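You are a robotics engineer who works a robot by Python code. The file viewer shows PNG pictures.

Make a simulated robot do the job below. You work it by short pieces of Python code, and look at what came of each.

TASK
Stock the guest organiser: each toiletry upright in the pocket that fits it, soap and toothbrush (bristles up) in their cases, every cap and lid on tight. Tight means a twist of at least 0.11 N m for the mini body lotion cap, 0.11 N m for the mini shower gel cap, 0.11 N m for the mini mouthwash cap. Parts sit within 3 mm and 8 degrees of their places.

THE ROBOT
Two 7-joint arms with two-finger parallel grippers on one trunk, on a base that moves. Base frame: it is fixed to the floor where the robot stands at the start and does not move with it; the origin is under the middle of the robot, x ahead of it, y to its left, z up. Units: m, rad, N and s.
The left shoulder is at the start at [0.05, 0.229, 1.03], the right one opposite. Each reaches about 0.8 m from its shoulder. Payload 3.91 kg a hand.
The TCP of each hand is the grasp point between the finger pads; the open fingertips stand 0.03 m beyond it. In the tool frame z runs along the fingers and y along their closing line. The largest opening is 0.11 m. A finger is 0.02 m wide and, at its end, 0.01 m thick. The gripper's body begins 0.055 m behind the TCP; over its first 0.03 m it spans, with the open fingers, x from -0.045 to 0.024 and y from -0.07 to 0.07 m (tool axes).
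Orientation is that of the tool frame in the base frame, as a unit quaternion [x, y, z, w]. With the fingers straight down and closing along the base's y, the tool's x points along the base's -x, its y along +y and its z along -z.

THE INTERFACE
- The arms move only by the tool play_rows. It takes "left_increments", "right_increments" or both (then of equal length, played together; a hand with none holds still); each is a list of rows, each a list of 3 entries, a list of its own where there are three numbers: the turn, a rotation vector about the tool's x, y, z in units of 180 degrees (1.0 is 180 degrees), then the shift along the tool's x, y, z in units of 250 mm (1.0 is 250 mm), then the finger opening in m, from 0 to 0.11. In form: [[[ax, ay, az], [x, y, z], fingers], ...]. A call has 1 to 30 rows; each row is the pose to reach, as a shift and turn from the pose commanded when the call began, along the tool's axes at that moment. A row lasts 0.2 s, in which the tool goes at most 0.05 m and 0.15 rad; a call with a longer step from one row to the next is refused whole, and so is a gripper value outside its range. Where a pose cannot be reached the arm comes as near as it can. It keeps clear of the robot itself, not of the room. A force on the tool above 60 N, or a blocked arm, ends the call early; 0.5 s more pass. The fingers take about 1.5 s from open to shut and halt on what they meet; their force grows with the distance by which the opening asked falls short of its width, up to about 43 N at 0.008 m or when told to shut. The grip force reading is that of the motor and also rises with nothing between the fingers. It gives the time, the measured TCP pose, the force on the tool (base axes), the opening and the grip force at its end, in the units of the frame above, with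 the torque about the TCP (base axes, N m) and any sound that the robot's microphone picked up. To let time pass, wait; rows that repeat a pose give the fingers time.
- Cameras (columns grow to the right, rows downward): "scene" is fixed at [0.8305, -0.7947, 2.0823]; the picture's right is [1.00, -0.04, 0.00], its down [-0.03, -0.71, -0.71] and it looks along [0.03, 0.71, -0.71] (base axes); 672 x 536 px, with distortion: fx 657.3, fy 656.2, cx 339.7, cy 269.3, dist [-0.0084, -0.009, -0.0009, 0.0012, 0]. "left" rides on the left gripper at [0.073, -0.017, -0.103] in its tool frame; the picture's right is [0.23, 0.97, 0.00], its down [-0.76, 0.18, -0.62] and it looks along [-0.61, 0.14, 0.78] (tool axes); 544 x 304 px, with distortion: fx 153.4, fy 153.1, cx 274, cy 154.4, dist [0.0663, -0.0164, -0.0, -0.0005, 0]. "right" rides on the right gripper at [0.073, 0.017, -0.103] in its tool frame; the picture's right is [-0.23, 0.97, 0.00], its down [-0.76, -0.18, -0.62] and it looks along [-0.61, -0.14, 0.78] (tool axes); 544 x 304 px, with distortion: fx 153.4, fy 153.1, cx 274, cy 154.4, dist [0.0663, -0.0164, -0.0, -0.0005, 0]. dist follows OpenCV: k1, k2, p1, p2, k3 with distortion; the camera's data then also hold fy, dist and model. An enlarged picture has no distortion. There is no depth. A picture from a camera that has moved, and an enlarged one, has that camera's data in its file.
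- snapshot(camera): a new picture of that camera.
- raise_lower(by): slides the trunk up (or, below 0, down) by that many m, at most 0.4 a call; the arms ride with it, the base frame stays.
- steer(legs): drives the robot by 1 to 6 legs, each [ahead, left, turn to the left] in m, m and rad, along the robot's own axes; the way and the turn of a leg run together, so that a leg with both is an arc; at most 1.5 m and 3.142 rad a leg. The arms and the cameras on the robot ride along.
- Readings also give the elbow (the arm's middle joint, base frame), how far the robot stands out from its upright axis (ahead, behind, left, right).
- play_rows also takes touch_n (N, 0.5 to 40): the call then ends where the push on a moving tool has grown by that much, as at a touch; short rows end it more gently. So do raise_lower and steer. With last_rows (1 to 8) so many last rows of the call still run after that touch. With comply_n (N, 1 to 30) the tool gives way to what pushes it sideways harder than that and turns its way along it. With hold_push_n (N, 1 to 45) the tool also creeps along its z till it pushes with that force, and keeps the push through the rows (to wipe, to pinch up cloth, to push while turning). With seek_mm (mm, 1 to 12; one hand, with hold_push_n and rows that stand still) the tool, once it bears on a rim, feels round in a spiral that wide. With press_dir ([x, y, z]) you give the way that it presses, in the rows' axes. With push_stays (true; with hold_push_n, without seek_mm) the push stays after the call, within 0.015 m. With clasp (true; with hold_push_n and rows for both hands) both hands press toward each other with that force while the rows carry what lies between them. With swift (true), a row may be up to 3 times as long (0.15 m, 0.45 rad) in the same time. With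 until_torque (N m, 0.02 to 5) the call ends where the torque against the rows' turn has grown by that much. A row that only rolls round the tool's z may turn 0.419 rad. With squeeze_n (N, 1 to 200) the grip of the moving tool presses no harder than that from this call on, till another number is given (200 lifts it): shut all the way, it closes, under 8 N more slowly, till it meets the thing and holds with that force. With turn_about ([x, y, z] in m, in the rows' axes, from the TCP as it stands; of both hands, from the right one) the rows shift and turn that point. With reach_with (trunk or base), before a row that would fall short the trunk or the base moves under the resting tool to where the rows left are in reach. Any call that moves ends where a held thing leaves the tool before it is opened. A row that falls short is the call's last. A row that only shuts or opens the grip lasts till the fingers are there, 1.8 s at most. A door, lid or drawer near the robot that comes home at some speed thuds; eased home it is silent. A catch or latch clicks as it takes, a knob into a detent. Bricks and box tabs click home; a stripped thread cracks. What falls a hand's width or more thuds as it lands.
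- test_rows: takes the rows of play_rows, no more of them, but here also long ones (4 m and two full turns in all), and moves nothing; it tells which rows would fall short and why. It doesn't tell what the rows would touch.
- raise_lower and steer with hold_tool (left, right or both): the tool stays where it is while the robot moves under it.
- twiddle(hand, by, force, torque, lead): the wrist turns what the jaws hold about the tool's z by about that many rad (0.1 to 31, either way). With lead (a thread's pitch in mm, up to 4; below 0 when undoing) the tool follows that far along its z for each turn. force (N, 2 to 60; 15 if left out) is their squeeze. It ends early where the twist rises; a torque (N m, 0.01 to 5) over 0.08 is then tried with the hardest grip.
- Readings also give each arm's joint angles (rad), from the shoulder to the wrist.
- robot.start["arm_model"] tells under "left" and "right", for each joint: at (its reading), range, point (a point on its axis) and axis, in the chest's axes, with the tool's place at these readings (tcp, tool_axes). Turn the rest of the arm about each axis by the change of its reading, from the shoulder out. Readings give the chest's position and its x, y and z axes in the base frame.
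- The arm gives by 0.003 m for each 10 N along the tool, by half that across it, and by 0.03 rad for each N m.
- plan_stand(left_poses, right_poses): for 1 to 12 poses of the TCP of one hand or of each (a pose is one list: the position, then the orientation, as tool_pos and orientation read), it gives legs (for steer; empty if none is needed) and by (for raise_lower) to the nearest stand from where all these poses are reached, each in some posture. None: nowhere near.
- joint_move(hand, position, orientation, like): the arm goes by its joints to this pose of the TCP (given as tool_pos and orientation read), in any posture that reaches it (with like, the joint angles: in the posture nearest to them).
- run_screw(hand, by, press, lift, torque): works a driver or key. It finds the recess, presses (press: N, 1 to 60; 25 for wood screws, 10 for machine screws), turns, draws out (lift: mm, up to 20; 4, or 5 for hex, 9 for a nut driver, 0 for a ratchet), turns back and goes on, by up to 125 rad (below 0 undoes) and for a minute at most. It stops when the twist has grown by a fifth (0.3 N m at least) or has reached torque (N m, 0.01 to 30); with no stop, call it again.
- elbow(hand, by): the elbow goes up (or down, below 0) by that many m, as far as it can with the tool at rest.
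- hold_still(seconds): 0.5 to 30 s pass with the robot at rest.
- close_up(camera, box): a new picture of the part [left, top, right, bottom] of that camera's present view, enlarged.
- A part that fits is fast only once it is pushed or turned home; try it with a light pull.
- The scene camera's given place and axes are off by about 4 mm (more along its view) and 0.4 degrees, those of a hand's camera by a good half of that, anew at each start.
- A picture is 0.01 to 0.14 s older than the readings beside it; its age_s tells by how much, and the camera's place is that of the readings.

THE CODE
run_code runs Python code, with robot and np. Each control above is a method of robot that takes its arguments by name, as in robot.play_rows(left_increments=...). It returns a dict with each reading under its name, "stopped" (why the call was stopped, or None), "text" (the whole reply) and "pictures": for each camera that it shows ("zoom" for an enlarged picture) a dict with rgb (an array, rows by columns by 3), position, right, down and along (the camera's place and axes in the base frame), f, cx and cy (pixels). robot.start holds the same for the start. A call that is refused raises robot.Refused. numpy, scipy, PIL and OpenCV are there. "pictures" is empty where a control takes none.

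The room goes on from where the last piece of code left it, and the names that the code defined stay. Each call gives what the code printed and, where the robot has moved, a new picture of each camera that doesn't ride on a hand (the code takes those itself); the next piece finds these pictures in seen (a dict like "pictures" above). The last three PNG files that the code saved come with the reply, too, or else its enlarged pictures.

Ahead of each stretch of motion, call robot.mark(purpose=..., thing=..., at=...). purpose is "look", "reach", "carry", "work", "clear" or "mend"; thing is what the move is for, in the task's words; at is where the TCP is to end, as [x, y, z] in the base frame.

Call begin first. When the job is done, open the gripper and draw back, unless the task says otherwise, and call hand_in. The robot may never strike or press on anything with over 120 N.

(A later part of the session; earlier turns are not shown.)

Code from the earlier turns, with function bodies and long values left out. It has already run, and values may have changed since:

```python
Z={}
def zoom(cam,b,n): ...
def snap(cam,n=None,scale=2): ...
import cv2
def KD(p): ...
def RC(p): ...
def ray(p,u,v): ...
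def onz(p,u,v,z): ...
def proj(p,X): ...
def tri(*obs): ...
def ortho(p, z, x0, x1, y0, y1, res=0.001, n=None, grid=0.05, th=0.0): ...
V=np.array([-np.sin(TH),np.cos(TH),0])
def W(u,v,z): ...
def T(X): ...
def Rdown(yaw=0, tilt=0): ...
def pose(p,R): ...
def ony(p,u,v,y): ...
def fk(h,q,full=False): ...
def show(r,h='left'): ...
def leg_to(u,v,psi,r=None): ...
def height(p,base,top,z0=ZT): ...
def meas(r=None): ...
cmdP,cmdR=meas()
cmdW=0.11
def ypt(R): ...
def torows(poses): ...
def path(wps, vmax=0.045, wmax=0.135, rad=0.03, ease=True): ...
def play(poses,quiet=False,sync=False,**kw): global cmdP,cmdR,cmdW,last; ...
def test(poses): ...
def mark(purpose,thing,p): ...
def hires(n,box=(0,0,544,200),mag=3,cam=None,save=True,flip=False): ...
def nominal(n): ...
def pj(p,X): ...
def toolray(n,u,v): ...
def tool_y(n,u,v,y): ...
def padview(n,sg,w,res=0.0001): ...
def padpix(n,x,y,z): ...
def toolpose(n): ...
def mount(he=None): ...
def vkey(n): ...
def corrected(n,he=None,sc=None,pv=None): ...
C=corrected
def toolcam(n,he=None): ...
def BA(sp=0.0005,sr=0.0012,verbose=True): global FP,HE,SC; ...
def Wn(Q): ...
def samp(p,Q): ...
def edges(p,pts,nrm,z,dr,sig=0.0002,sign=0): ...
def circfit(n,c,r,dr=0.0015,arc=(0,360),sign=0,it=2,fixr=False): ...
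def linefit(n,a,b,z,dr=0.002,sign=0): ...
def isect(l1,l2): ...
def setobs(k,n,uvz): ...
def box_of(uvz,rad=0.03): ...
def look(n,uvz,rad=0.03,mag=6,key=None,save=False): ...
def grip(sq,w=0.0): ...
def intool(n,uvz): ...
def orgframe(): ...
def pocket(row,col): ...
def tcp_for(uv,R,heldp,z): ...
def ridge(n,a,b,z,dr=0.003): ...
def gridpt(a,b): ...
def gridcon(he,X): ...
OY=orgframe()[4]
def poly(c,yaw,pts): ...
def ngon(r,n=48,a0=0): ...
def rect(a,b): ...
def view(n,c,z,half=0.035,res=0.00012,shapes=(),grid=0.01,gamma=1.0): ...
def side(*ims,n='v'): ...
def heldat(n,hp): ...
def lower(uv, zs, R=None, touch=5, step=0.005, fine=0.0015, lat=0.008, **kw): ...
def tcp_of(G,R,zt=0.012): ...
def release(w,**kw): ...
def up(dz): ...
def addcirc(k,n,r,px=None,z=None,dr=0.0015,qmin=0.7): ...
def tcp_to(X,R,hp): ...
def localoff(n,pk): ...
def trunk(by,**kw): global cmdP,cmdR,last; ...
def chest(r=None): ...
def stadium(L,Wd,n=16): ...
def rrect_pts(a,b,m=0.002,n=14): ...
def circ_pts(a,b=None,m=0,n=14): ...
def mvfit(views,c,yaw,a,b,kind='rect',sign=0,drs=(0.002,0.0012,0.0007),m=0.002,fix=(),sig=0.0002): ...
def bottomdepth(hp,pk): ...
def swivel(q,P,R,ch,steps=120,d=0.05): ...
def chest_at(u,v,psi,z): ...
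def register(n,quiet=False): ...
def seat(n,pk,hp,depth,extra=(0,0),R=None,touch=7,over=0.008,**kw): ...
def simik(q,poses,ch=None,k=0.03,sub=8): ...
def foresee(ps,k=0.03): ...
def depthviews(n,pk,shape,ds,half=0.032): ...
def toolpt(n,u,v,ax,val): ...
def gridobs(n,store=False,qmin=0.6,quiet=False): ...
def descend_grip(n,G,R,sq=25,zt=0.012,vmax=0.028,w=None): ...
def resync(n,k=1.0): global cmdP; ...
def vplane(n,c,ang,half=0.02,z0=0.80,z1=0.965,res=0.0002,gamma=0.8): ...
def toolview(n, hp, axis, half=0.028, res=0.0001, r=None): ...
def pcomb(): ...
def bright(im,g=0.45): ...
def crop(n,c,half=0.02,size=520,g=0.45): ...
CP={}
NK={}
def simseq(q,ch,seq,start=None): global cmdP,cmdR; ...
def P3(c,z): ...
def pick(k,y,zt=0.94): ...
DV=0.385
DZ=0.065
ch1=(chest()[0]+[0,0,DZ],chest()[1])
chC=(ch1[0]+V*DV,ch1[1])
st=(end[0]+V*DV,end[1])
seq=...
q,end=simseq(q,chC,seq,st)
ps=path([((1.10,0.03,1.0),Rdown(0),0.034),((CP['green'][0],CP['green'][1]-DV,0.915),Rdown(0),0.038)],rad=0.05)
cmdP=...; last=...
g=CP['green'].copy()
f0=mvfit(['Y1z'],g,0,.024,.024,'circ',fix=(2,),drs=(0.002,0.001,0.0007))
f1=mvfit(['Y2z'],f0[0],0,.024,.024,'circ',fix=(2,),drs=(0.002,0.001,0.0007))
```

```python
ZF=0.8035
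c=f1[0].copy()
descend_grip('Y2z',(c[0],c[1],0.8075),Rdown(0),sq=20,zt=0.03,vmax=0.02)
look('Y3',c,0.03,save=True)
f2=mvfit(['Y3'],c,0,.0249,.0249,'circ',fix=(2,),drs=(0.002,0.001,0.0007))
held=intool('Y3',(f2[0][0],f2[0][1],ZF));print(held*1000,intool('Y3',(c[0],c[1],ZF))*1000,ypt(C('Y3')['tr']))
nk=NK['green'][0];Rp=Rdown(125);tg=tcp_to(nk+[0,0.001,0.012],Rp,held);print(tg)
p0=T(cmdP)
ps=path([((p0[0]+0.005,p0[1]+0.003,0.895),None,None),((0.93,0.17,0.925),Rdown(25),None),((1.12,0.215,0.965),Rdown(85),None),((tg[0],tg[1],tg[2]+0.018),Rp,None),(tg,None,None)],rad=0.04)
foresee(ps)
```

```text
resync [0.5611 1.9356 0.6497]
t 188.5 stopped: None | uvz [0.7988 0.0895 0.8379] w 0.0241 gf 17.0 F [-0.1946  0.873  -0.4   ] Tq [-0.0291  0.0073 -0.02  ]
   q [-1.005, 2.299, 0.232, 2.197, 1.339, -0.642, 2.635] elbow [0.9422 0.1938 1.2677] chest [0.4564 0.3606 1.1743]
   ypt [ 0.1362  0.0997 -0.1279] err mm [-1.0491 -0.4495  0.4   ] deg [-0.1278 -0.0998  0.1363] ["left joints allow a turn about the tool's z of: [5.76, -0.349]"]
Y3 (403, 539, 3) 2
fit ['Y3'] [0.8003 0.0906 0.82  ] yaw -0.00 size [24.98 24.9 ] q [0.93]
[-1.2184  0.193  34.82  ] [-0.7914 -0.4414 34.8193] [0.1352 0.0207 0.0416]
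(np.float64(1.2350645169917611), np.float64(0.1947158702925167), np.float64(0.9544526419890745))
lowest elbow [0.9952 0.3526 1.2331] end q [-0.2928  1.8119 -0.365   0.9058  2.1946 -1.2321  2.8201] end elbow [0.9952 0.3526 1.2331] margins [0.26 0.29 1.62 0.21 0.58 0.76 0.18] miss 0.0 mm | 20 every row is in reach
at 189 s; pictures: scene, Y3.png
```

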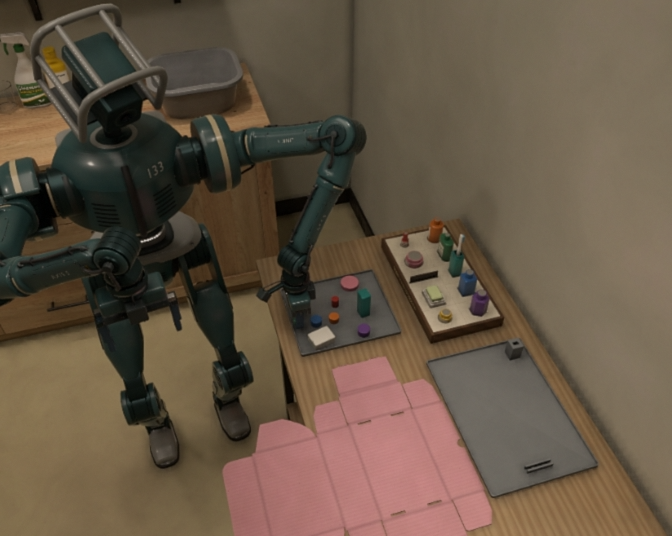

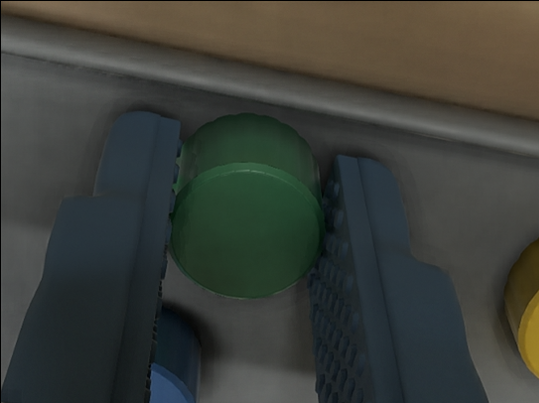

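```python
register('Y0')
for k,vs in [('purple',['Y0','X2']),('blue',['Y0','X2','R1']),('green',['Y0','X1']),('orange',['Y0','D2']),('pink',['Y0','V1','P1']),('red',['Y0','V1','P1'])]:
    f=NK[k];NK[k]=mvfit(vs,f[0],0,f[2],f[2],'circ',drs=(0.0012,0.0008,0.0006))
    f1_=mvfit(['Y0'],NK[k][0],0,f[2],f[2],'circ',drs=(0.001,0.0006),fix=(2,))
held=np.array([-0.0010,0.0001,0.0348])
nk=NK['green'][0];tg=tcp_to(nk+[0,0.001,0.010],Rp,held);print(tg)
ps=path([((p0[0]+0.005,p0[1]+0.003,0.895),None,None),((0.93,0.17,0.925),Rdown(25),None),((1.12,0.215,0.965),Rdown(85),None),((tg[0],tg[1],tg[2]+0.022),Rp,None),(tg,None,None)],rad=0.04)
if foresee(ps)>1.0:
    mark('carry','mini shower gel cap',(tg[0],tg[1],0.93))
    play(ps)
    hires('Z1',(0,0,544,210),3)
    look('Z1z',nk,0.035,key='Z1',save=True);register('Z1')
    b=heldat('Z1z',held);print(nk,b,ypt(C('Z1z')['tr']))
    side(view('Z1z',nk,0.8935,half=0.03,res=0.0001,shapes=[poly(nk,OY+90,stadium(.051,.027)),poly(nk,0,ngon(0.008))],gamma=0.6),view('Z1z',b,b[2],half=0.03,res=0.0001,shapes=[poly(b,0,ngon(0.0125))],gamma=0.6))
```

```text
reg Y0 8 [ 0.2219 -1.46   -0.6428] [-0.0128  0.003  -0.0462] rms px 0.10
fit ['Y0', 'X2'] [ 1.2405 -0.0148  0.9007] yaw -0.00 size [19.88 20.17] q [1. 1.]
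fit ['Y0'] [ 1.2405 -0.0148  0.9007] yaw 0.00 size [19.87 20.17] q [1.]
fit ['Y0', 'X2', 'R1'] [1.2386 0.0547 0.9033] yaw -0.00 size [17.01 17.26] q [1.   1.   0.96]
fit ['Y0'] [1.2387 0.0546 0.9033] yaw -0.00 size [17.03 17.26] q [1.]
fit ['Y0', 'X1'] [1.234  0.1945 0.91  ] yaw 0.00 size [11.62 11.78] q [1. 1.]
fit ['Y0'] [1.2341 0.1945 0.91  ] yaw -0.00 size [11.62 11.78] q [1.]
fit ['Y0', 'D2'] [1.2334 0.2649 0.9057] yaw 0.00 size [14.   14.23] q [1. 1.]
fit ['Y0'] [1.2335 0.265  0.9057] yaw 0.00 size [13.96 14.23] q [1.]
fit ['Y0', 'V1', 'P1'] [1.1454 0.1921 0.8573] yaw -0.00 size [40.22 40.25] q [0.98 1.   1.  ]
fit ['Y0'] [1.1453 0.1921 0.8573] yaw 0.00 size [40.37 40.25] q [1.]
fit ['Y0', 'V1', 'P1'] [1.1434 0.2632 0.8778] yaw 0.00 size [9.59 9.6 ] q [1. 1. 1.]
fit ['Y0'] [1.1434 0.2631 0.8778] yaw 0.00 size [9.63 9.6 ] q [1.]
(np.float64(1.234690195215999), np.float64(0.19474444745249092), np.float64(0.9548475758524257))
lowest elbow [0.995  0.3523 1.2344] end q [-0.2913  1.8164 -0.3737  0.9092  2.2026 -1.2287  2.8193] end elbow [0.995  0.3523 1.2344] margins [0.26 0.29 1.62 0.21 0.58 0.76 0.18] miss 0.0 mm | 20 every row is in reach
t 193.5 stopped: None | uvz [1.2329 0.1948 0.9531] w 0.0241 gf 17.3 F [ 0.0497 -1.8675 -1.1   ] Tq [ 0.0073 -0.0121 -0.01  ]
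   q [-0.36, 1.873, -0.436, 0.922, 2.347, -1.175, 2.775] elbow [0.9933 0.3448 1.2462] chest [0.4564 0.3606 1.1739]
   ypt [124.8879  -0.0403   0.1073] err mm [-1.8348  0.0882 -1.7476] deg [-0.0945  0.0649 -0.1121] ["left joints allow a turn about the tool's z of: [5.76, -0.349]"]
Z1 (641, 1668, 3) 12
Z1z (533, 560, 3) 4
reg Z1 8 [0.8333 0.235  0.2978] [-0.0179  0.005  -0.0325] rms px 0.13
[1.234  0.1945 0.91  ] [1.2329 0.1954 0.9189] [124.9311  -0.0672   0.181 ]
at 194 s; pictures: scene, Z1.png, Z1z.png, v.png
```

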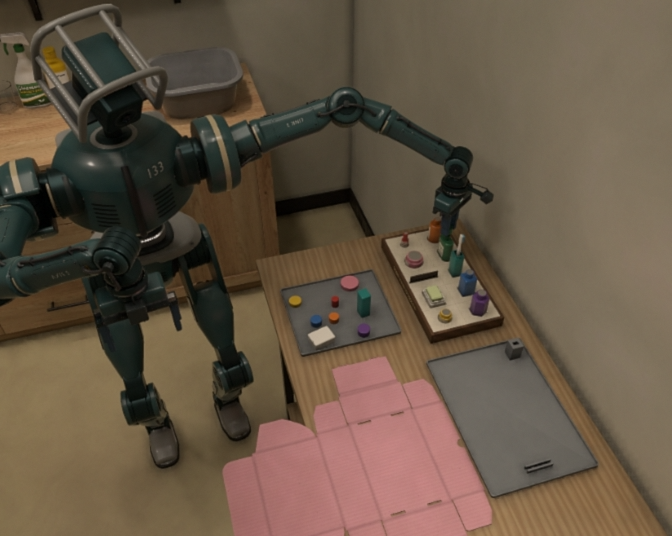

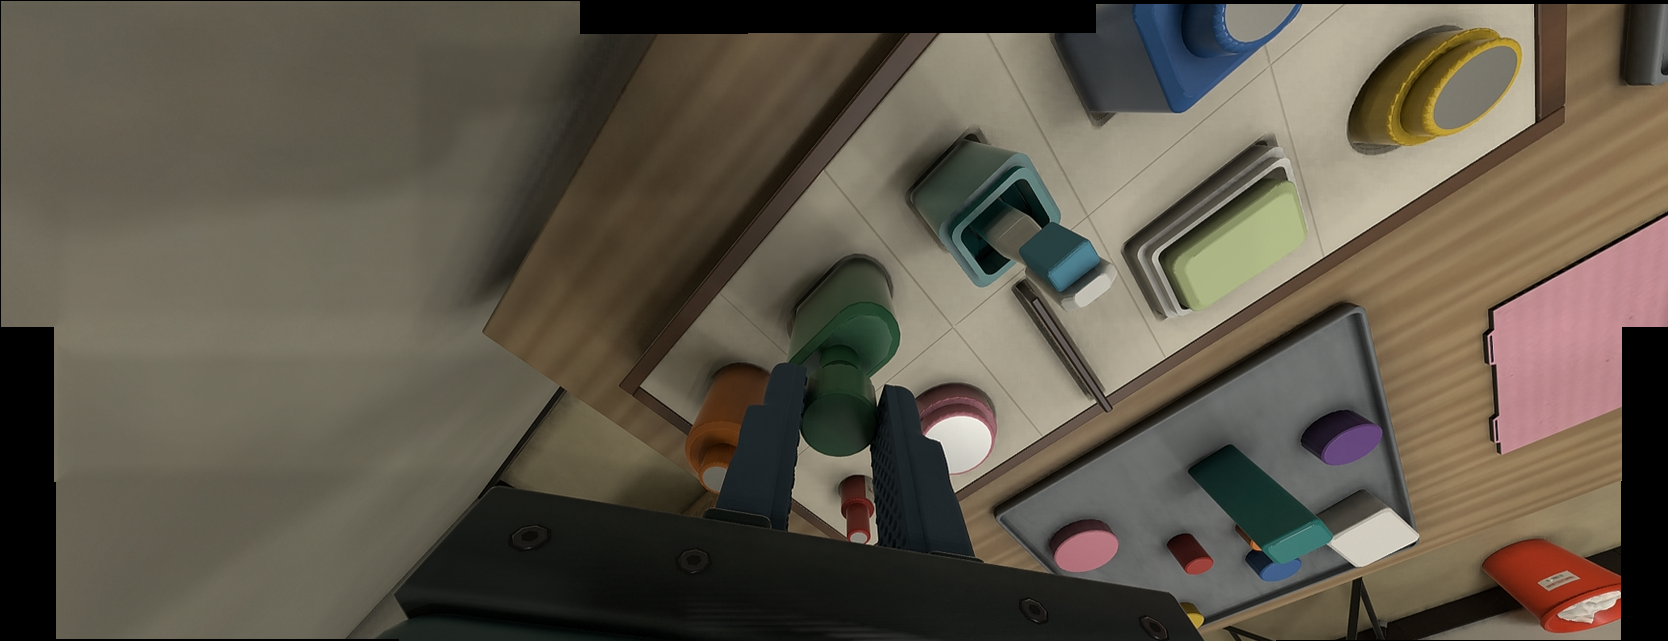

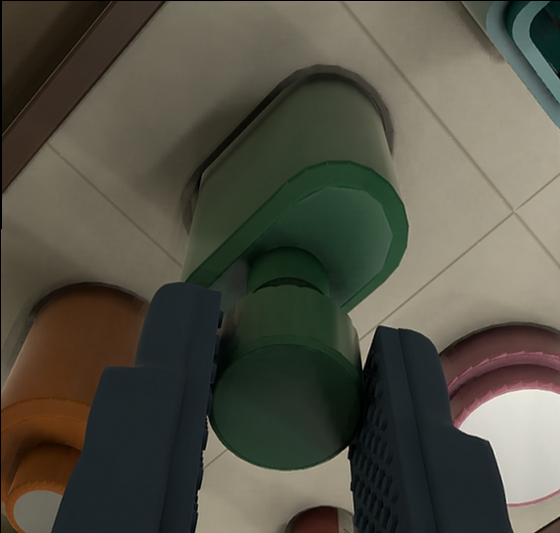

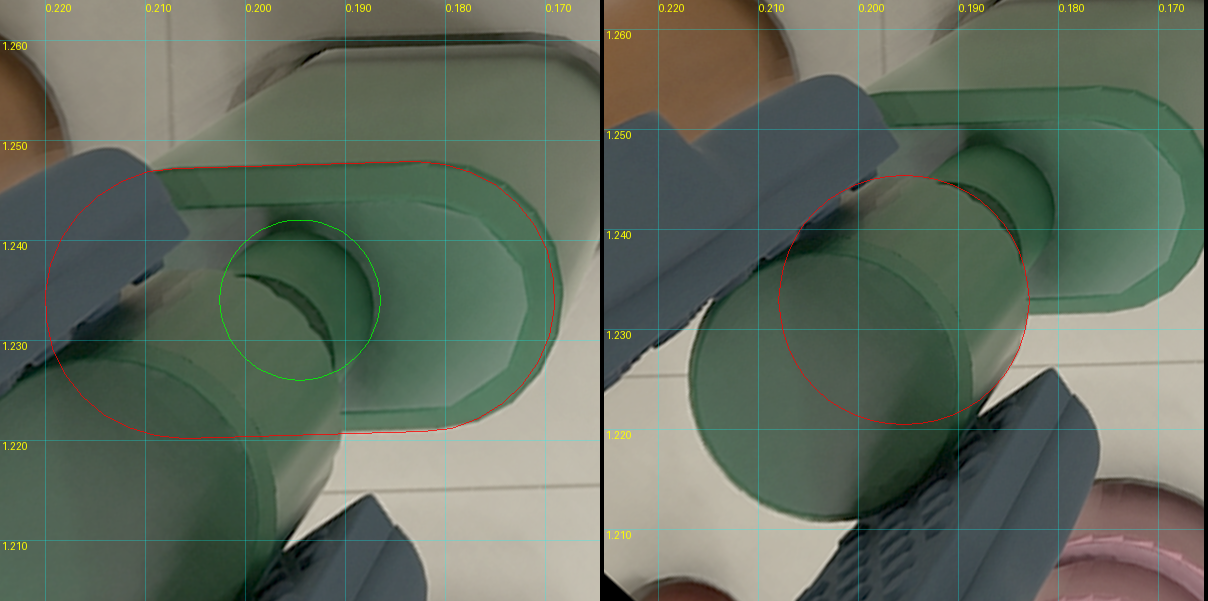

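```python
def setcap(n,nk,hp,zmin,R=None,touch=4,extra=(0,0)):
    resync(n);b=heldat(n,hp);p0=T(cmdP)
    if R is not None: b=T(cmdP+(R*cmdR.inv()*C(n)['tr']).apply(hp))
    d=nk[:2]+np.array(extra)-b[:2];gap=b[2]-nk[2];print('corr',d*1000,'gap',gap*1000)
    lower(p0[:2]+d,(p0[2]-gap+0.002,p0[2]-(b[2]-zmin)),R=R,touch=touch,step=0.003,fine=0.0015,lat=max(0.003,gap*0.45),quiet=True)
    print([l for l in last['text'].split('\n') if 'sound' in l or 'click' in l or 'heard' in l])
    return bottomdepth(hp,nk)
d=setcap('Z1',nk,held,0.892)
print(last['text'])
look('Z2',nk,0.035,save=True);zoom('scene',[415,195,499,262],'sb')
```

```text
corr [ 1.1123 -0.9363] gap 8.889234282622894
[]
stopped bottom at [1.2334 0.1949 0.9002] depth 9.8 F [-0.2193  1.6006  0.7   ] w 0.0241
clock: 197.1
left_tool_pos: [1.1504, 0.487, 0.935]
left_orientation: [0.936, -0.351, 0.0, 0.001]
left_ft_force: [-0.6, 1.5, 0.7]
left_ft_torque: [0.01, -0.04, 0.01]
left_width: 0.0241
left_gripper_force: 16.9
left_joint angles: [-0.482, 1.843, -0.34, 0.89, 2.351, -1.147, 2.765]
left_elbow: [0.8864, 0.5667, 1.2345]
right_tool_pos: [0.4964, -0.0335, 1.1712]
right_orientation: [0.556, 0.831, 0.0, 0.0]
right_ft_force: [-0.7, 0.4, -0.7]
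right_ft_torque: [-0.03, 0.02, -0.01]
right_width: 0.11
right_gripper_force: 0.0
right_joint angles: [1.756, 0.232, -1.227, 1.213, 1.611, -1.993, 1.021]
right_elbow: [0.2274, 0.0327, 1.2363]
left joints allow a turn about the tool's z of: [5.76, -0.349]
trunk travel left (down, up): [-0.396, 0.107]
robot x, y, heading: [0.353, 0.4584, -1.182]
stands out: [0.556, 0.295, 0.819, 0.354]
chest position: [0.3567, 0.4607, 1.1757]
chest axes: [[0.3822, -0.9241, 0.0001], [0.9241, 0.3822, 0.0001], [-0.0001, 0.0, 1.0]]
stopped in row 15 (left hand): the force on the tool changed by as much as was asked; the commanded pose now lies on the row's line, as far along as the tool got
Z2 (557, 608, 3) 4
sb {'f': 5262.3, 'cx': -602.7, 'cy': 595.5} (538, 672, 3)
at 197 s; pictures: scene, Z2.png, sb.png
```

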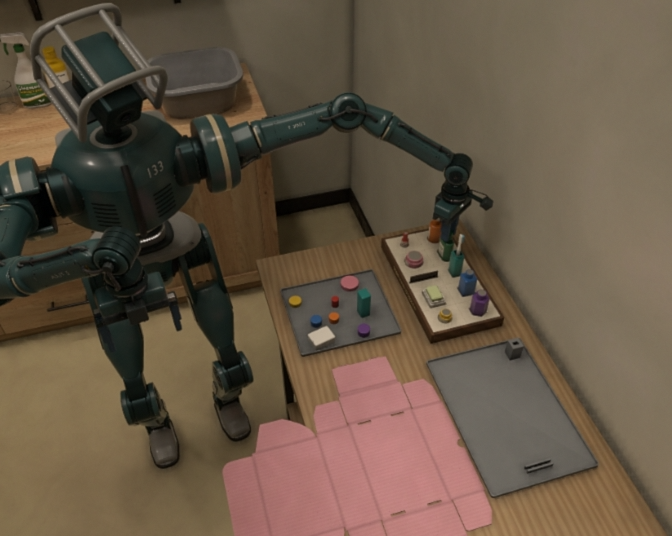

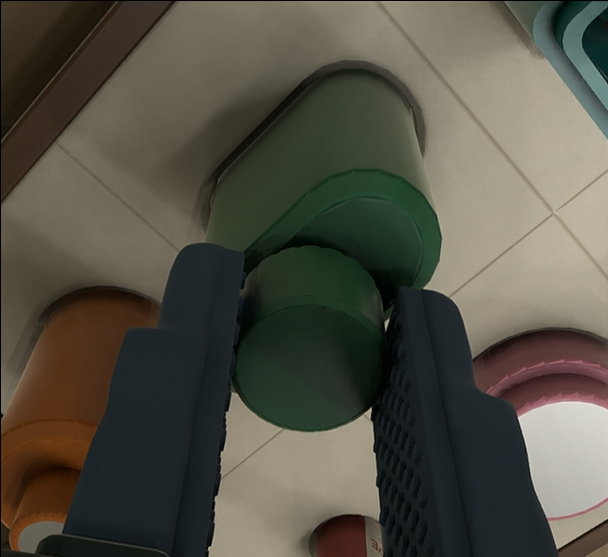

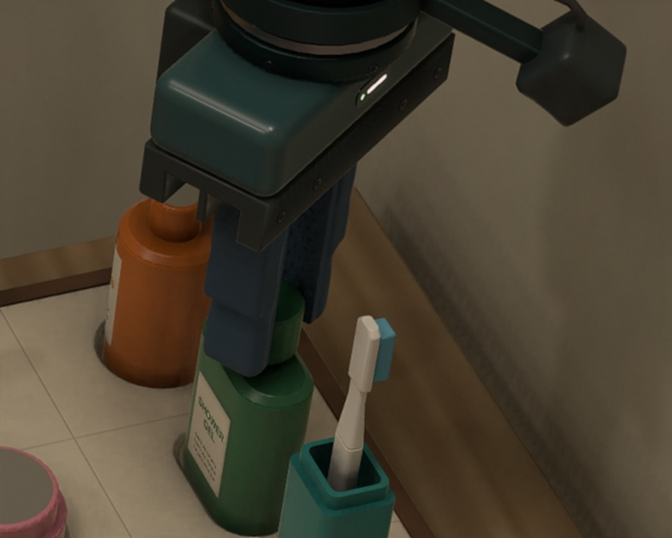

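```python
def extra_lines(r): return [l for l in r['text'].split('\n') if not l.startswith(('clock','left_','right_','trunk','robot x','stands','chest'))]
def screw(total,step,hp,**kw):
    global last,cmdP,cmdR
    n=int(np.ceil(total/step));R0=meas()[1];z0=last['left_tool_pos'][2]
    rows=[[[0.0,0.0,float(total*(i+1)/n/np.pi)],[0.0,0.0,0.0],0.0] for i in range(n)]
    if hp is not None: kw['turn_about']=[float(hp[0]),float(hp[1]),0.0]
    last=robot.play_rows(left_increments=rows,**kw);show(last);print('  ',extra_lines(last))
    cmdP,cmdR=meas();a=(R0.inv()*cmdR).as_rotvec()[2]%(2*np.pi)
    print('   turned %.0f deg, sank %.1f mm'%(np.degrees(a if a<6.1 else a-2*np.pi),(z0-cmdP[2])*1000),ypt(cmdR))
mark('work','mini shower gel cap',(nk[0],nk[1],0.931))
screw(4.3,0.145,held,hold_push_n=4,until_torque=0.08,squeeze_n=11)
look('Z3',nk,0.035,save=True);zoom('scene',[415,195,499,262],'sb')
```

```text
t 203.6 stopped: None | uvz [1.2341 0.1961 0.9331] w 0.0242 gf 12.8 F [-0.1701  0.5577  4.7   ] Tq [0.0437 0.0097 0.01  ]
   q [-0.01, 1.623, -0.332, 0.897, 1.829, -1.339, -1.407] elbow [0.9972 0.3722 1.1828] chest [0.4573 0.3608 1.1758]
   ["left joints allow a turn about the tool's z of: [1.571, -4.363]"]
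   turned 246 deg, sank 1.9 mm [-121.2459   -0.0243    0.1603]
Z3 (492, 552, 3) 4
sb {'f': 5262.3, 'cx': -602.7, 'cy': 595.5} (538, 672, 3)
at 204 s; pictures: scene, Z3.png, sb.png
```

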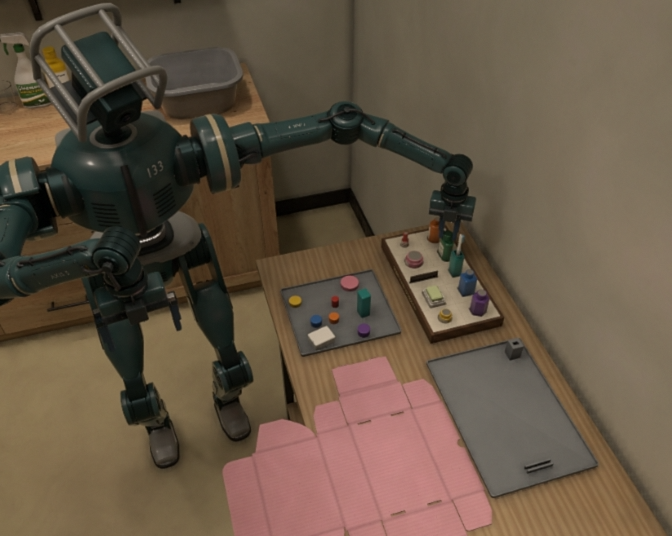

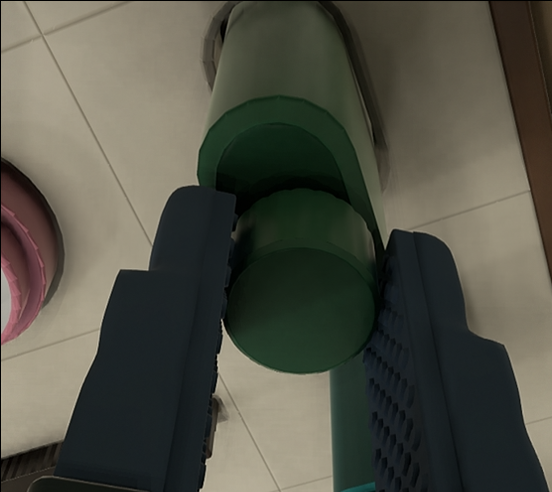

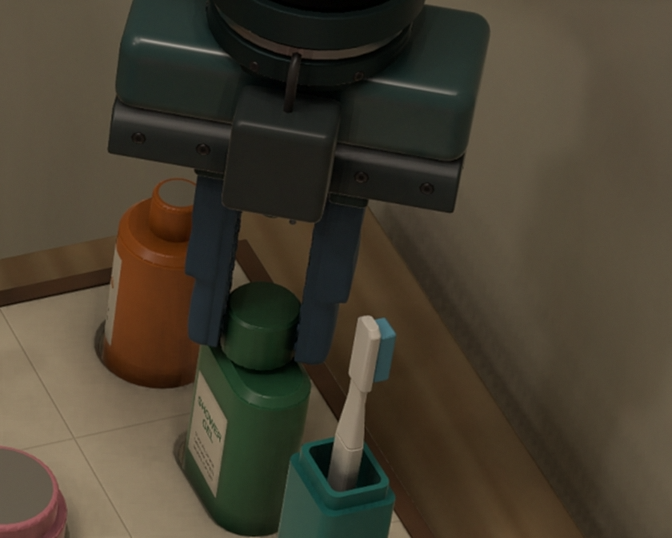

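```python
screw(1.45,0.08,held,hold_push_n=4,until_torque=0.08)
look('Z4',nk,0.035,save=True)
```

```text
t 207.8 stopped: None | uvz [1.2353 0.1946 0.9313] w 0.0242 gf 13.2 F [0.533  0.8977 2.9   ] Tq [0.0073 0.0291 0.    ]
   q [0.031, 1.606, -0.339, 0.894, 1.791, -1.354, -2.847] elbow [1.0042 0.3715 1.1821] chest [0.4571 0.3607 1.1757]
   ["left joints allow a turn about the tool's z of: [0.0, -5.76]"]
   turned 83 deg, sank 1.8 mm [155.7876  -0.1039  -0.1243]
Z4 (459, 539, 3) 2
at 208 s; pictures: scene, Z4.png
```

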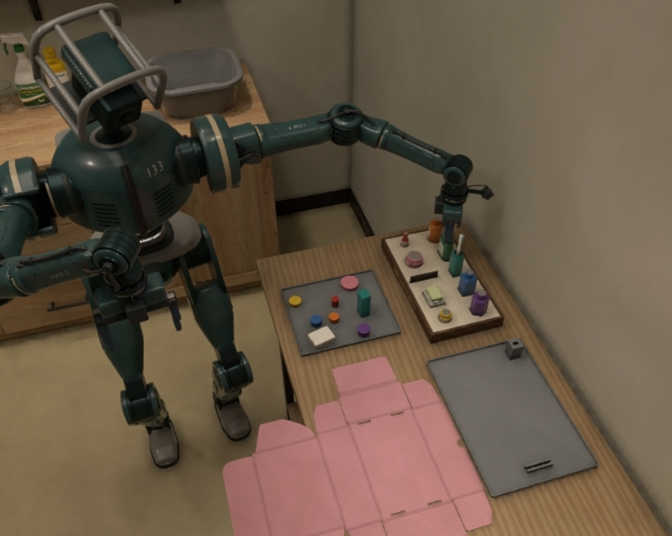

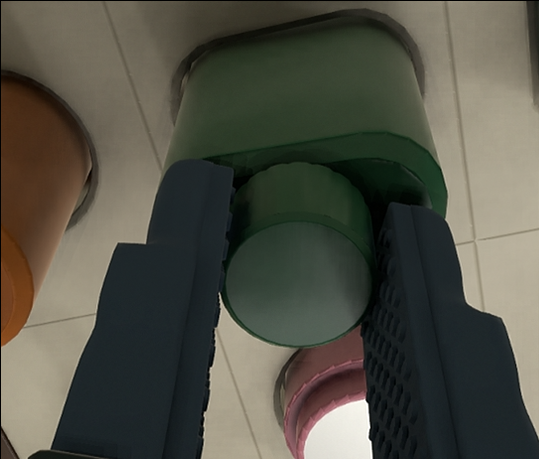

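```python
def rewind(ang,wopen,hp,dz=0.0):
    global last,cmdP,cmdR,cmdW
    sh=[float(hp[0]/0.25),float(hp[1]/0.25),float(-dz/0.25)];n=int(np.ceil(ang/0.38))
    rows=[[[0.0,0.0,0.0],[0.0,0.0,0.0],wopen],[[0.0,0.0,0.0],sh,wopen]]+[[[0.0,0.0,float(-ang*(i+1)/n/np.pi)],sh,wopen] for i in range(n)]
    last=robot.play_rows(left_increments=rows);show(last);print('  ',extra_lines(last));cmdP,cmdR=meas();cmdW=wopen
rewind(3.2,0.035,held,0.001)
look('Z5',nk,0.03,save=True);register('Z5') if False else None
f=mvfit(['Z5'],[nk[0],nk[1],0.913],0,.0249,.0249,'circ',fix=(2,),drs=(0.002,0.001,0.0007))
hc=intool('Z5',f[0]);print('cap in tool',hc*1000)
```

```text
t 211.4 stopped: None | uvz [1.235  0.1944 0.9288] w 0.0353 gf 0.0 F [ 0.0486 -0.2183  0.4   ] Tq [-0.0097  0.0024 -0.01  ]
   q [0.037, 1.607, -0.353, 0.894, 1.799, -1.347, 0.349] elbow [1.0009 0.3711 1.1792] chest [0.4576 0.3606 1.1757]
   ["left joints allow a turn about the tool's z of: [3.316, -2.618]"]
Z5 (384, 540, 3) 2
fit ['Z5'] [1.2356 0.195  0.913 ] yaw -0.00 size [25.04 24.9 ] q [0.98]
cap in tool [ 0.1654  0.0737 16.1521]
at 211 s; pictures: scene, Z5.png
```

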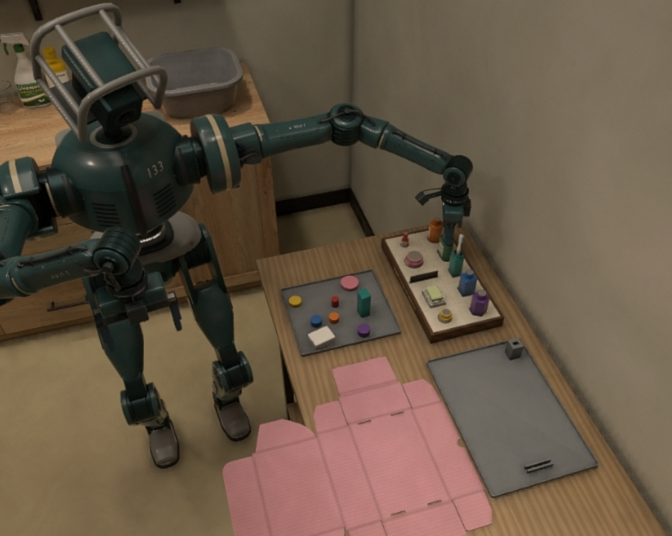

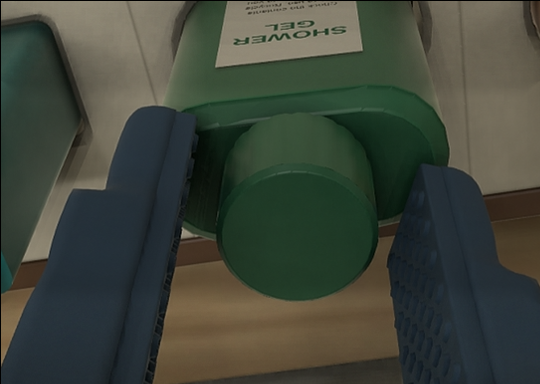

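```python
grip(14)
screw(2.3,0.08,None,until_torque=0.08)
r=robot.hold_still(seconds=0.5);last=r;show(r)
look('Z6',nk,0.03,save=True)
```

```text
t 212.6 stopped: None | uvz [1.2351 0.1945 0.9289] w 0.0241 gf 11.6 F [0.1454 0.1699 0.    ] Tq [ 0.0194 -0.0048 -0.04  ]
   q [0.037, 1.607, -0.353, 0.894, 1.798, -1.347, 0.349] elbow [1.0009 0.3711 1.1792] chest [0.4576 0.3606 1.1757]
   ypt [-20.8807   0.2219   0.1282] err mm [0.1212 0.0728 0.1   ] deg [0. 0. 0.] ["left joints allow a turn about the tool's z of: [3.316, -2.618]"]
t 219.4 stopped: None | uvz [1.2347 0.1947 0.9293] w 0.0241 gf 10.9 F [ 0.461 -0.218  0.   ] Tq [0.0024 0.0509 0.02  ]
   q [0.091, 1.599, -0.387, 0.888, 1.785, -1.363, -1.951] elbow [0.9978 0.374  1.1784] chest [0.4577 0.3606 1.1757]
   ["left joints allow a turn about the tool's z of: [1.047, -4.887]"]
   turned 132 deg, sank -0.4 mm [-152.5259    0.2144   -0.0812]
t 219.9 stopped: None | uvz [1.2333 0.1955 0.9309] w 0.0241 gf 11.1 F [-0.5819 -0.2672 -0.5   ] Tq [0.0315 0.0024 0.    ]
   q [0.091, 1.599, -0.386, 0.888, 1.785, -1.363, -1.95] elbow [0.9978 0.374  1.1784] chest [0.4577 0.3606 1.1757]
Z6 (476, 539, 3) 2
at 220 s; pictures: scene, Z6.png
```

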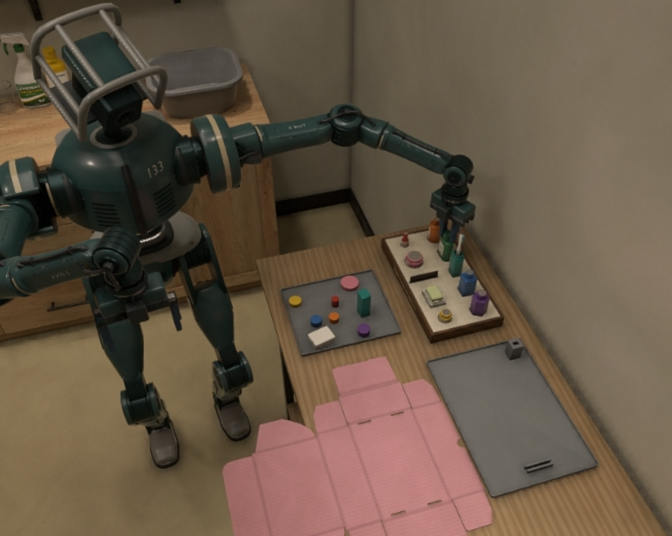

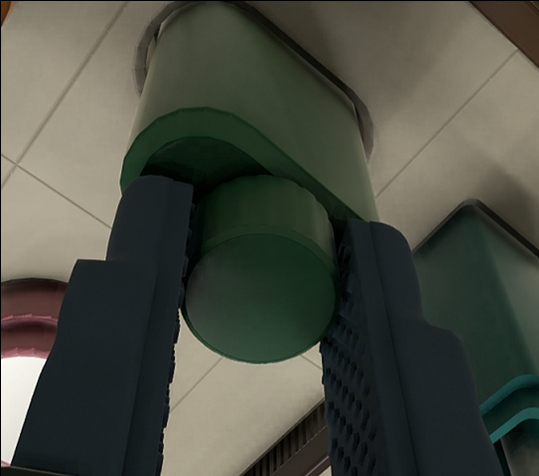

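```python
p1=Z['sb'];zoom('scene',[415,195,499,262],'sb2')
a=p1['rgb'][260:538,140:380];b=Z['sb2']['rgb'][260:538,140:380]
side(*[cv2.resize(bright(x,0.6),None,fx=2.5,fy=2.5,interpolation=cv2.INTER_CUBIC) for x in(a,b)],n='v2')
hires('Z6w',(0,0,544,210),3,save=False);register('Z6w');Z['Z6']['key']='Z6w'
print(T(C('Z6')['tp']))
f=mvfit(['Z6'],[nk[0],nk[1],0.913],0,.0249,.0249,'circ',drs=(0.002,0.001,0.0007),fix=(4,))
side(*[view('Z6',nk,z,half=0.03,res=0.00012,shapes=[poly(nk,OY+90,stadium(.0515,.027))],gamma=0.6) for z in(0.8935,0.8955)])
```

```text
sb2 {'f': 5262.3, 'cx': -602.7, 'cy': 595.5} (538, 672, 3)
Z6w (641, 1668, 3) 12
reg Z6w 6 [ 1.1653 -1.1247 -0.2994] [-0.041  -0.0426 -0.0031] rms px 0.20
[1.2351 0.1942 0.93  ]
fit ['Z6'] [1.232  0.1916 0.9086] yaw 0.00 size [24.9 24.9] q [0.93]
at 220 s; pictures: sb2.png, v2.png, v.png
```

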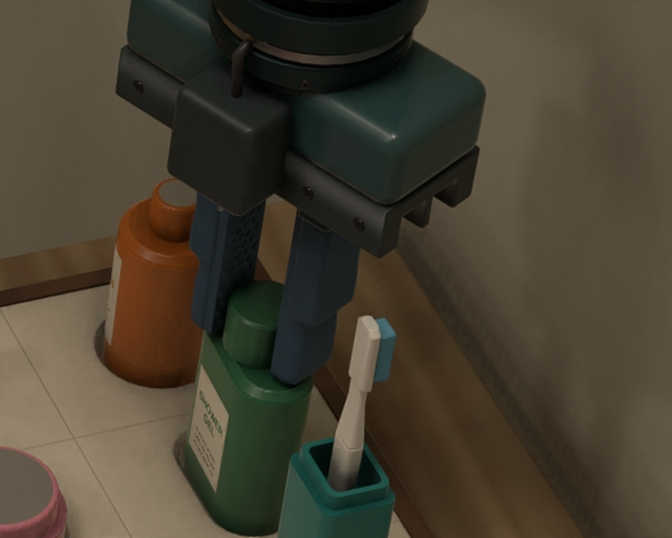

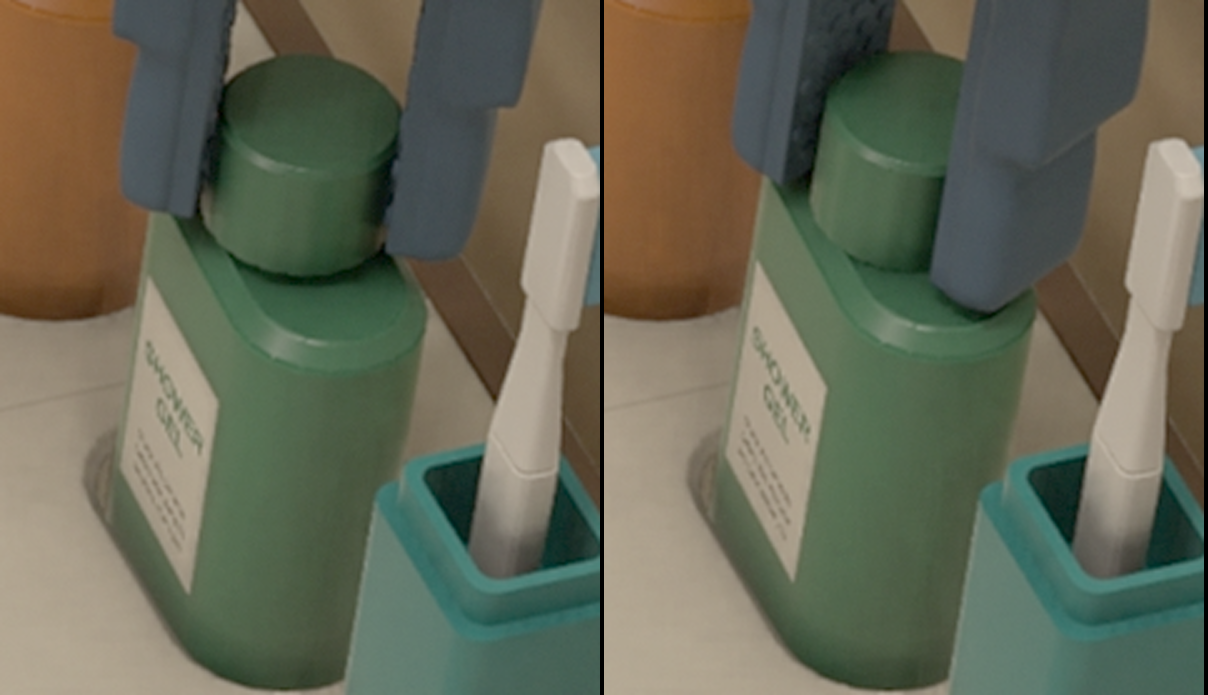

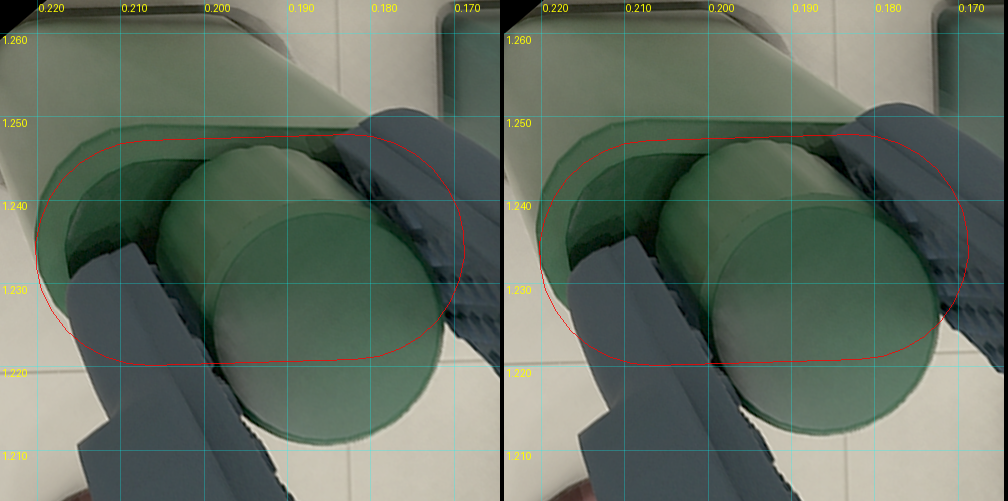

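```python
screw(0.95,0.05,None,until_torque=0.08)
look('Z7',nk,0.03,save=True)
```

```text
t 224.1 stopped: None | uvz [1.2332 0.1955 0.9305] w 0.0241 gf 10.8 F [-1.2127  0.0962 -0.5   ] Tq [ 0.0121 -0.0339  0.06  ]
   q [0.113, 1.595, -0.403, 0.888, 1.778, -1.367, -2.901] elbow [0.9992 0.3743 1.1773] chest [0.4577 0.3606 1.1758]
   ["left joints allow a turn about the tool's z of: [0.0, -5.934]"]
   turned 55 deg, sank 0.4 mm [152.9019   0.1008   0.127 ]
Z7 (413, 540, 3) 2
at 224 s; pictures: scene, Z7.png
```

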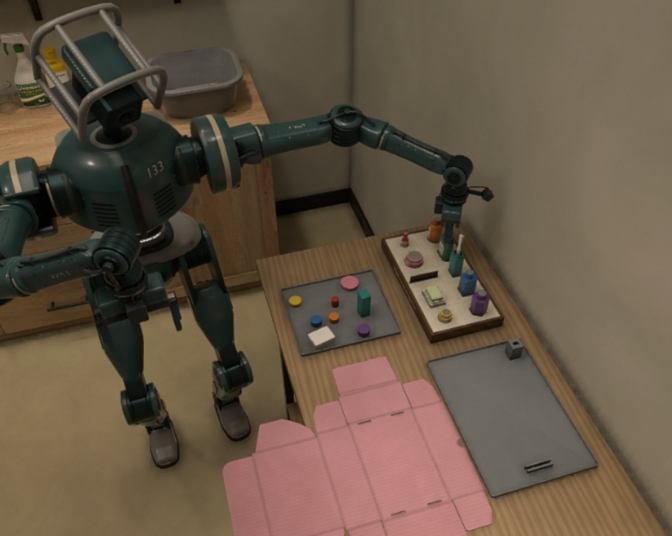

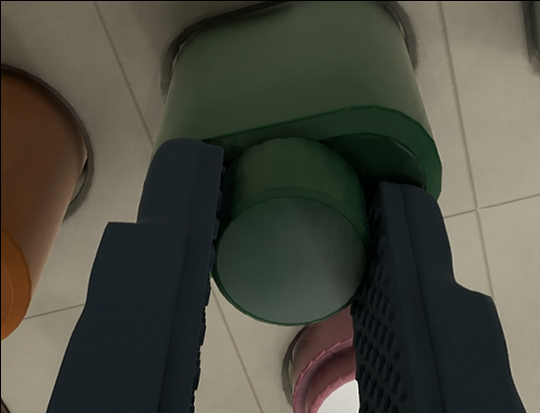

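```python
rewind(2.2,0.035,(0,0),0.0)
grip(28)
screw(1.0,0.035,None,until_torque=0.17)
r=robot.hold_still(seconds=0.5);last=r;show(r)
```

```text
t 226.4 stopped: None | uvz [1.2336 0.1953 0.9309] w 0.0353 gf 0.1 F [ 0.0728 -0.1212 -1.2   ] Tq [ 0.0267 -0.017   0.02  ]
   q [0.12, 1.59, -0.398, 0.885, 1.768, -1.374, -0.702] elbow [0.9991 0.3728 1.1809] chest [0.4577 0.3606 1.1757]
   ["left joints allow a turn about the tool's z of: [2.269, -3.665]"]
t 227.4 stopped: None | uvz [1.235  0.1934 0.9309] w 0.0238 gf 25.2 F [0.5572 0.9947 0.9   ] Tq [ 0.017  -0.0145  0.02  ]
   q [0.106, 1.611, -0.424, 0.901, 1.803, -1.346, -0.696] elbow [0.9991 0.3712 1.184 ] chest [0.4576 0.3606 1.1757]
   ypt [-80.9032   0.0325   0.1588] err mm [ 1.3836 -1.8909  0.    ] deg [-0.0209 -0.4857  0.0956] ["left joints allow a turn about the tool's z of: [2.269, -3.665]"]
t 232.3 stopped: stopped in row 11 (left hand): the torque grew by the amount asked; the commanded pose is now the measured one | uvz [1.2347 0.1934 0.9309] w 0.0238 gf 24.7 F [-0.1452 -0.5822 -1.2   ] Tq [0.0048 0.0194 0.01  ]
   q [0.11, 1.606, -0.419, 0.895, 1.798, -1.354, -1.049] elbow [0.9988 0.3747 1.1801] chest [0.4576 0.3606 1.1757]
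   ["left joints allow a turn about the tool's z of: [1.92, -4.014]", 'stopped in row 11 (left hand): the torque grew by the amount asked; the commanded pose is now the measured one']
   turned 20 deg, sank 0.0 mm [-101.0001    0.1621   -0.0042]
t 232.8 stopped: None | uvz [1.2347 0.1934 0.9309] w 0.0238 gf 24.7 F [-0.097   0.0242  1.    ] Tq [-0.0024  0.0315  0.02  ]
   q [0.11, 1.606, -0.419, 0.895, 1.798, -1.354, -1.047] elbow [0.9988 0.3747 1.1801] chest [0.4576 0.3606 1.1757]
at 233 s; pictures: scene
```

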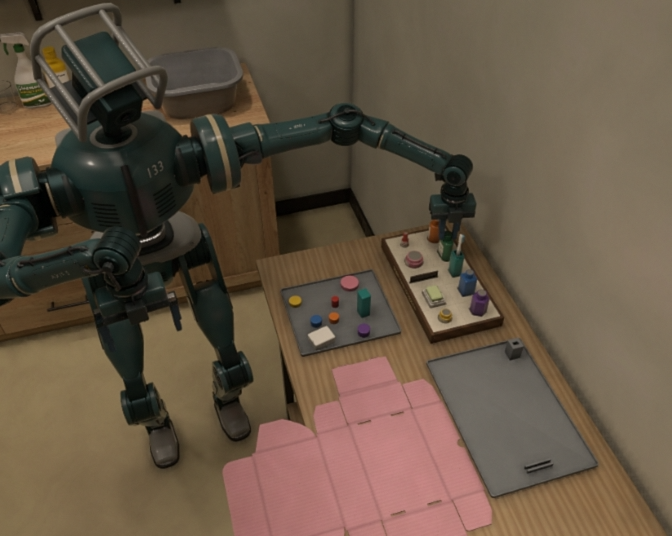

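```python
def proof(a=0.05):
    global last,cmdP,cmdR
    rows=[[[0.0,0.0,float(x*a/np.pi)],[0.0,0.0,0.0],0.0] for x in(0.5,1,1,1,1)]
    last=robot.play_rows(left_increments=rows,until_torque=0.35);show(last);print('  ',extra_lines(last));cmdP,cmdR=meas();print(ypt(cmdR))
proof(0.05)
```

```text
t 234.2 stopped: None | uvz [1.2344 0.1933 0.9308] w 0.0238 gf 24.8 F [-0.8977  0.533   0.    ] Tq [ 0.0024 -0.0315  0.17  ]
   q [0.112, 1.606, -0.419, 0.897, 1.798, -1.354, -1.087] elbow [0.9988 0.3747 1.1801] chest [0.4576 0.3606 1.1757]
   ["left joints allow a turn about the tool's z of: [1.92, -4.014]"]
[-103.3517    0.0806   -0.0815]
at 234 s; pictures: scene
```

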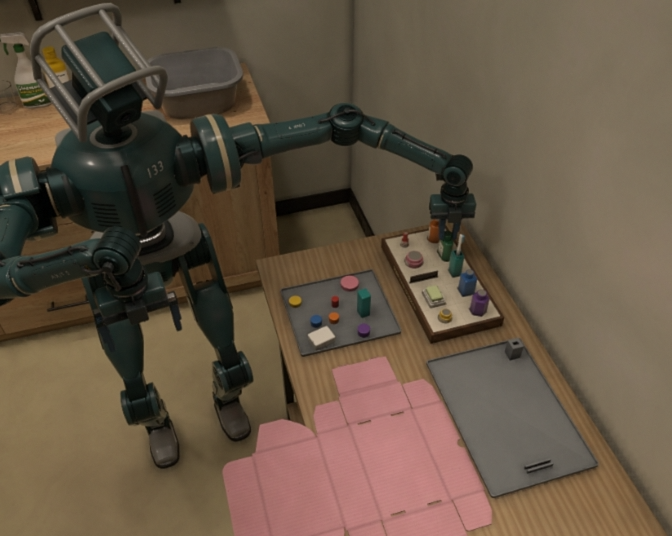

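```python
def testwp(wps):
    R=cmdR;ps=[]
    for p,r_,w in wps: R=r_ or R;ps.append((W(*p),R,0.04))
    return test(ps)
y=CP['yellow'];j=NK['yellow'][0]
for y0,y1,tl_ in[(-90,-40,0),(-60,-40,0),(-60,-40,10),(-120,-40,0)]:
    wps=[(up(0.035),None,None),((1.10,0.21,0.96),Rdown((y0-103)/2,tl_/2),None),((0.87,0.16,0.90),Rdown(y0,tl_),None),(P3(y,0.862),None,None),(P3(y,0.836),None,None),((y[0]+0.005,y[1]-0.005,0.885),None,None),((0.92,0.0,0.91),Rdown((y0+y1)/2,tl_),None),(P3(j,0.915),Rdown(y1,tl_),None),(P3(j,0.872),None,None)]
    print(y0,y1,tl_,testwp(wps))
    simseq(last['left_joint angles'],chest(),[('a',wps[:5]),('b',wps[5:])])
```

```text
-90 -40 0 every row is in reach
a         n13 q [-0.91  2.04  0.08  2.37  1.07 -0.77  1.12] mg [0.24 0.36 1.62 0.1  0.7  0.63 1.89] elb [0.98 0.26 1.25] low 1.20 dq 0.32 miss 0
b         n13 q [-1.46  2.29  0.26  0.58  2.75 -1.1   0.08] mg [-0.3   0.27  2.21  0.11  0.11  0.9   1.96] elb [0.95 0.17 1.18] low 1.18 dq 0.30 miss 0
-60 -40 0 every row is in reach
a         n13 q [-0.89  2.22 -0.01  2.37  1.02 -0.62  1.78] mg [0.26 0.19 1.62 0.1  0.69 0.63 1.22] elb [0.96 0.23 1.28] low 1.20 dq 0.42 miss 0
b         n13 q [-1.45  2.29  0.25  0.58  2.76 -1.1   0.08] mg [-0.3   0.17  2.31  0.11  0.1   0.9   1.29] elb [0.95 0.17 1.18] low 1.18 dq 0.30 miss 0
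-60 -40 10 left hand would fall short: row 6 (row 6: joint 4 at its end (1 is at the shoulder); short by 0.022 m and 0.0 rad; another posture of the arm reaches the last pose; with reach_with the robot looks for a place from which the rows are in reach)
a         n13 q [-1.08  3.   -0.29  2.46  2.84  0.59  0.4 ] mg [ 0.07 -0.45  1.55  0.01  0.02  0.63  1.92] elb [0.78 0.08 1.3 ] low 1.20 dq 0.59 miss 0
b         n13 q [-1.22  2.27  0.07  0.92  2.69 -0.75  0.18] mg [-0.07 -0.44  2.23  0.01  0.05  1.16  1.93] elb [0.95 0.19 1.22] low 1.22 dq 0.54 miss 0
-120 -40 0 every row is in reach
a         n13 q [-0.98  1.87  0.22  2.37  1.08 -0.93  0.48] mg [0.17 0.4  1.61 0.1  0.72 0.63 1.92] elb [1.   0.3  1.21] low 1.20 dq 0.40 miss 0
b         n14 q [-1.45  2.3   0.25  0.58  2.76 -1.1   0.08] mg [-0.3   0.27  2.12  0.11  0.1   0.88  2.54] elb [0.95 0.17 1.18] low 1.18 dq 0.37 miss 0
at 234 s; pictures: scene
```

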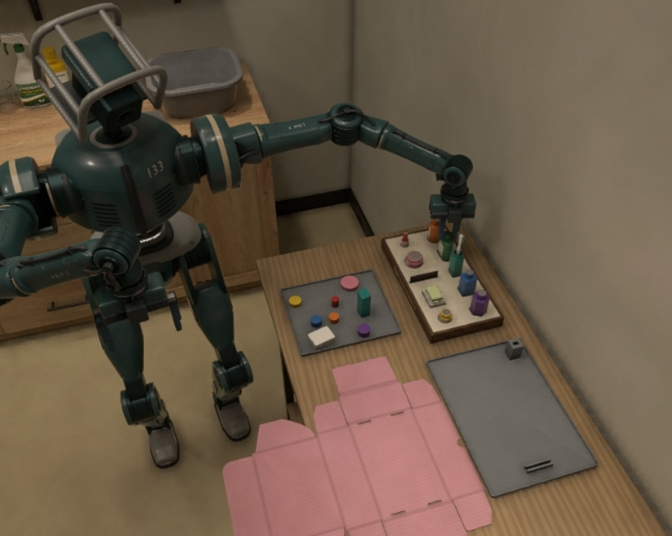

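```python
f=mvfit(['Y1y'],y,0,.0325,.0325,'circ',fix=(2,),drs=(0.002,0.001,0.0007));y=f[0]
Ry=Rdown(-165)
wps=[(up(0.04),None,None),((1.10,0.21,0.96),Rdown(-122),0.042),((0.87,0.165,0.90),Rdown(-158),0.046),(P3(y,0.89),Ry,None),(P3(y,0.858),None,None)]
w2=[(P3(y,0.836),None,None),((y[0]+0.005,y[1]-0.005,0.885),None,None),((0.92,0.0,0.91),Rdown(-130),None),(P3(j,0.915),Rdown(-90),None),(P3(j,0.872),None,None)]
print(testwp(wps+w2))
mark('clear','mini shower gel cap',up(0.04))
release(0.036,quiet=True)
ps=path(wps,rad=0.035)
if foresee(ps)>1.0:
    mark('reach','yellow cap',P3(y,0.836))
    play(ps)
    hires('a1',(0,0,544,210),3)
    look('a1z',y,0.03,key='a1')
    f1=mvfit(['a1z'],y,0,.0325,.0325,'circ',fix=(2,),drs=(0.002,0.001,0.0007))
    f2=mvfit(['a1z','Y1y'],y,0,.0325,.0325,'circ',drs=(0.002,0.001,0.0007))
    side(*[view('a1z',f1[0],z,half=0.032,res=0.00013,shapes=[poly(f1[0],0,ngon(f1[2]/2))],gamma=0.6,grid=0.01) for z in(f1[0][2],ZF)])
```

```text
fit ['Y1y'] [0.8072 0.1569 0.8148] yaw 0.00 size [31.85 32.5 ] q [1.]
every row is in reach
lowest elbow [0.9936 0.3833 1.1142] end q [-0.2114  1.3982 -0.2858  2.4125  1.0779 -1.38   -0.5603] end elbow [0.9936 0.3833 1.1142] margins [0.94 0.43 1.59 0.07 0.73 0.62 1.9 ] miss 0.0 mm | 13 every row is in reach
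t 237.9 stopped: None | uvz [0.809  0.1593 0.8584] w 0.0465 gf 0.0 F [0.3879 0.3155 0.1   ] Tq [-0.0194  0.0048 -0.01  ]
   q [-0.178, 1.457, -0.344, 2.423, 1.087, -1.325, -0.538] elbow [0.9933 0.3824 1.1309] chest [0.4557 0.3595 1.1754]
   ypt [-165.1492   -0.1935    0.1682] err mm [1.7579 2.4643 0.4   ] deg [-0.1126 -0.2303 -0.1489] ["left joints allow a turn about the tool's z of: [2.443, -4.014]"]
a1 (641, 1668, 3) 12
a1z (418, 539, 3) 2
fit ['a1z'] [0.8067 0.1579 0.8148] yaw 0.00 size [32.05 32.5 ] q [1.]
fit ['a1z', 'Y1y'] [0.8071 0.1569 0.8149] yaw 0.00 size [31.8 32.5] q [0.61 1.  ]
at 238 s; pictures: scene, a1.png, v.png
```

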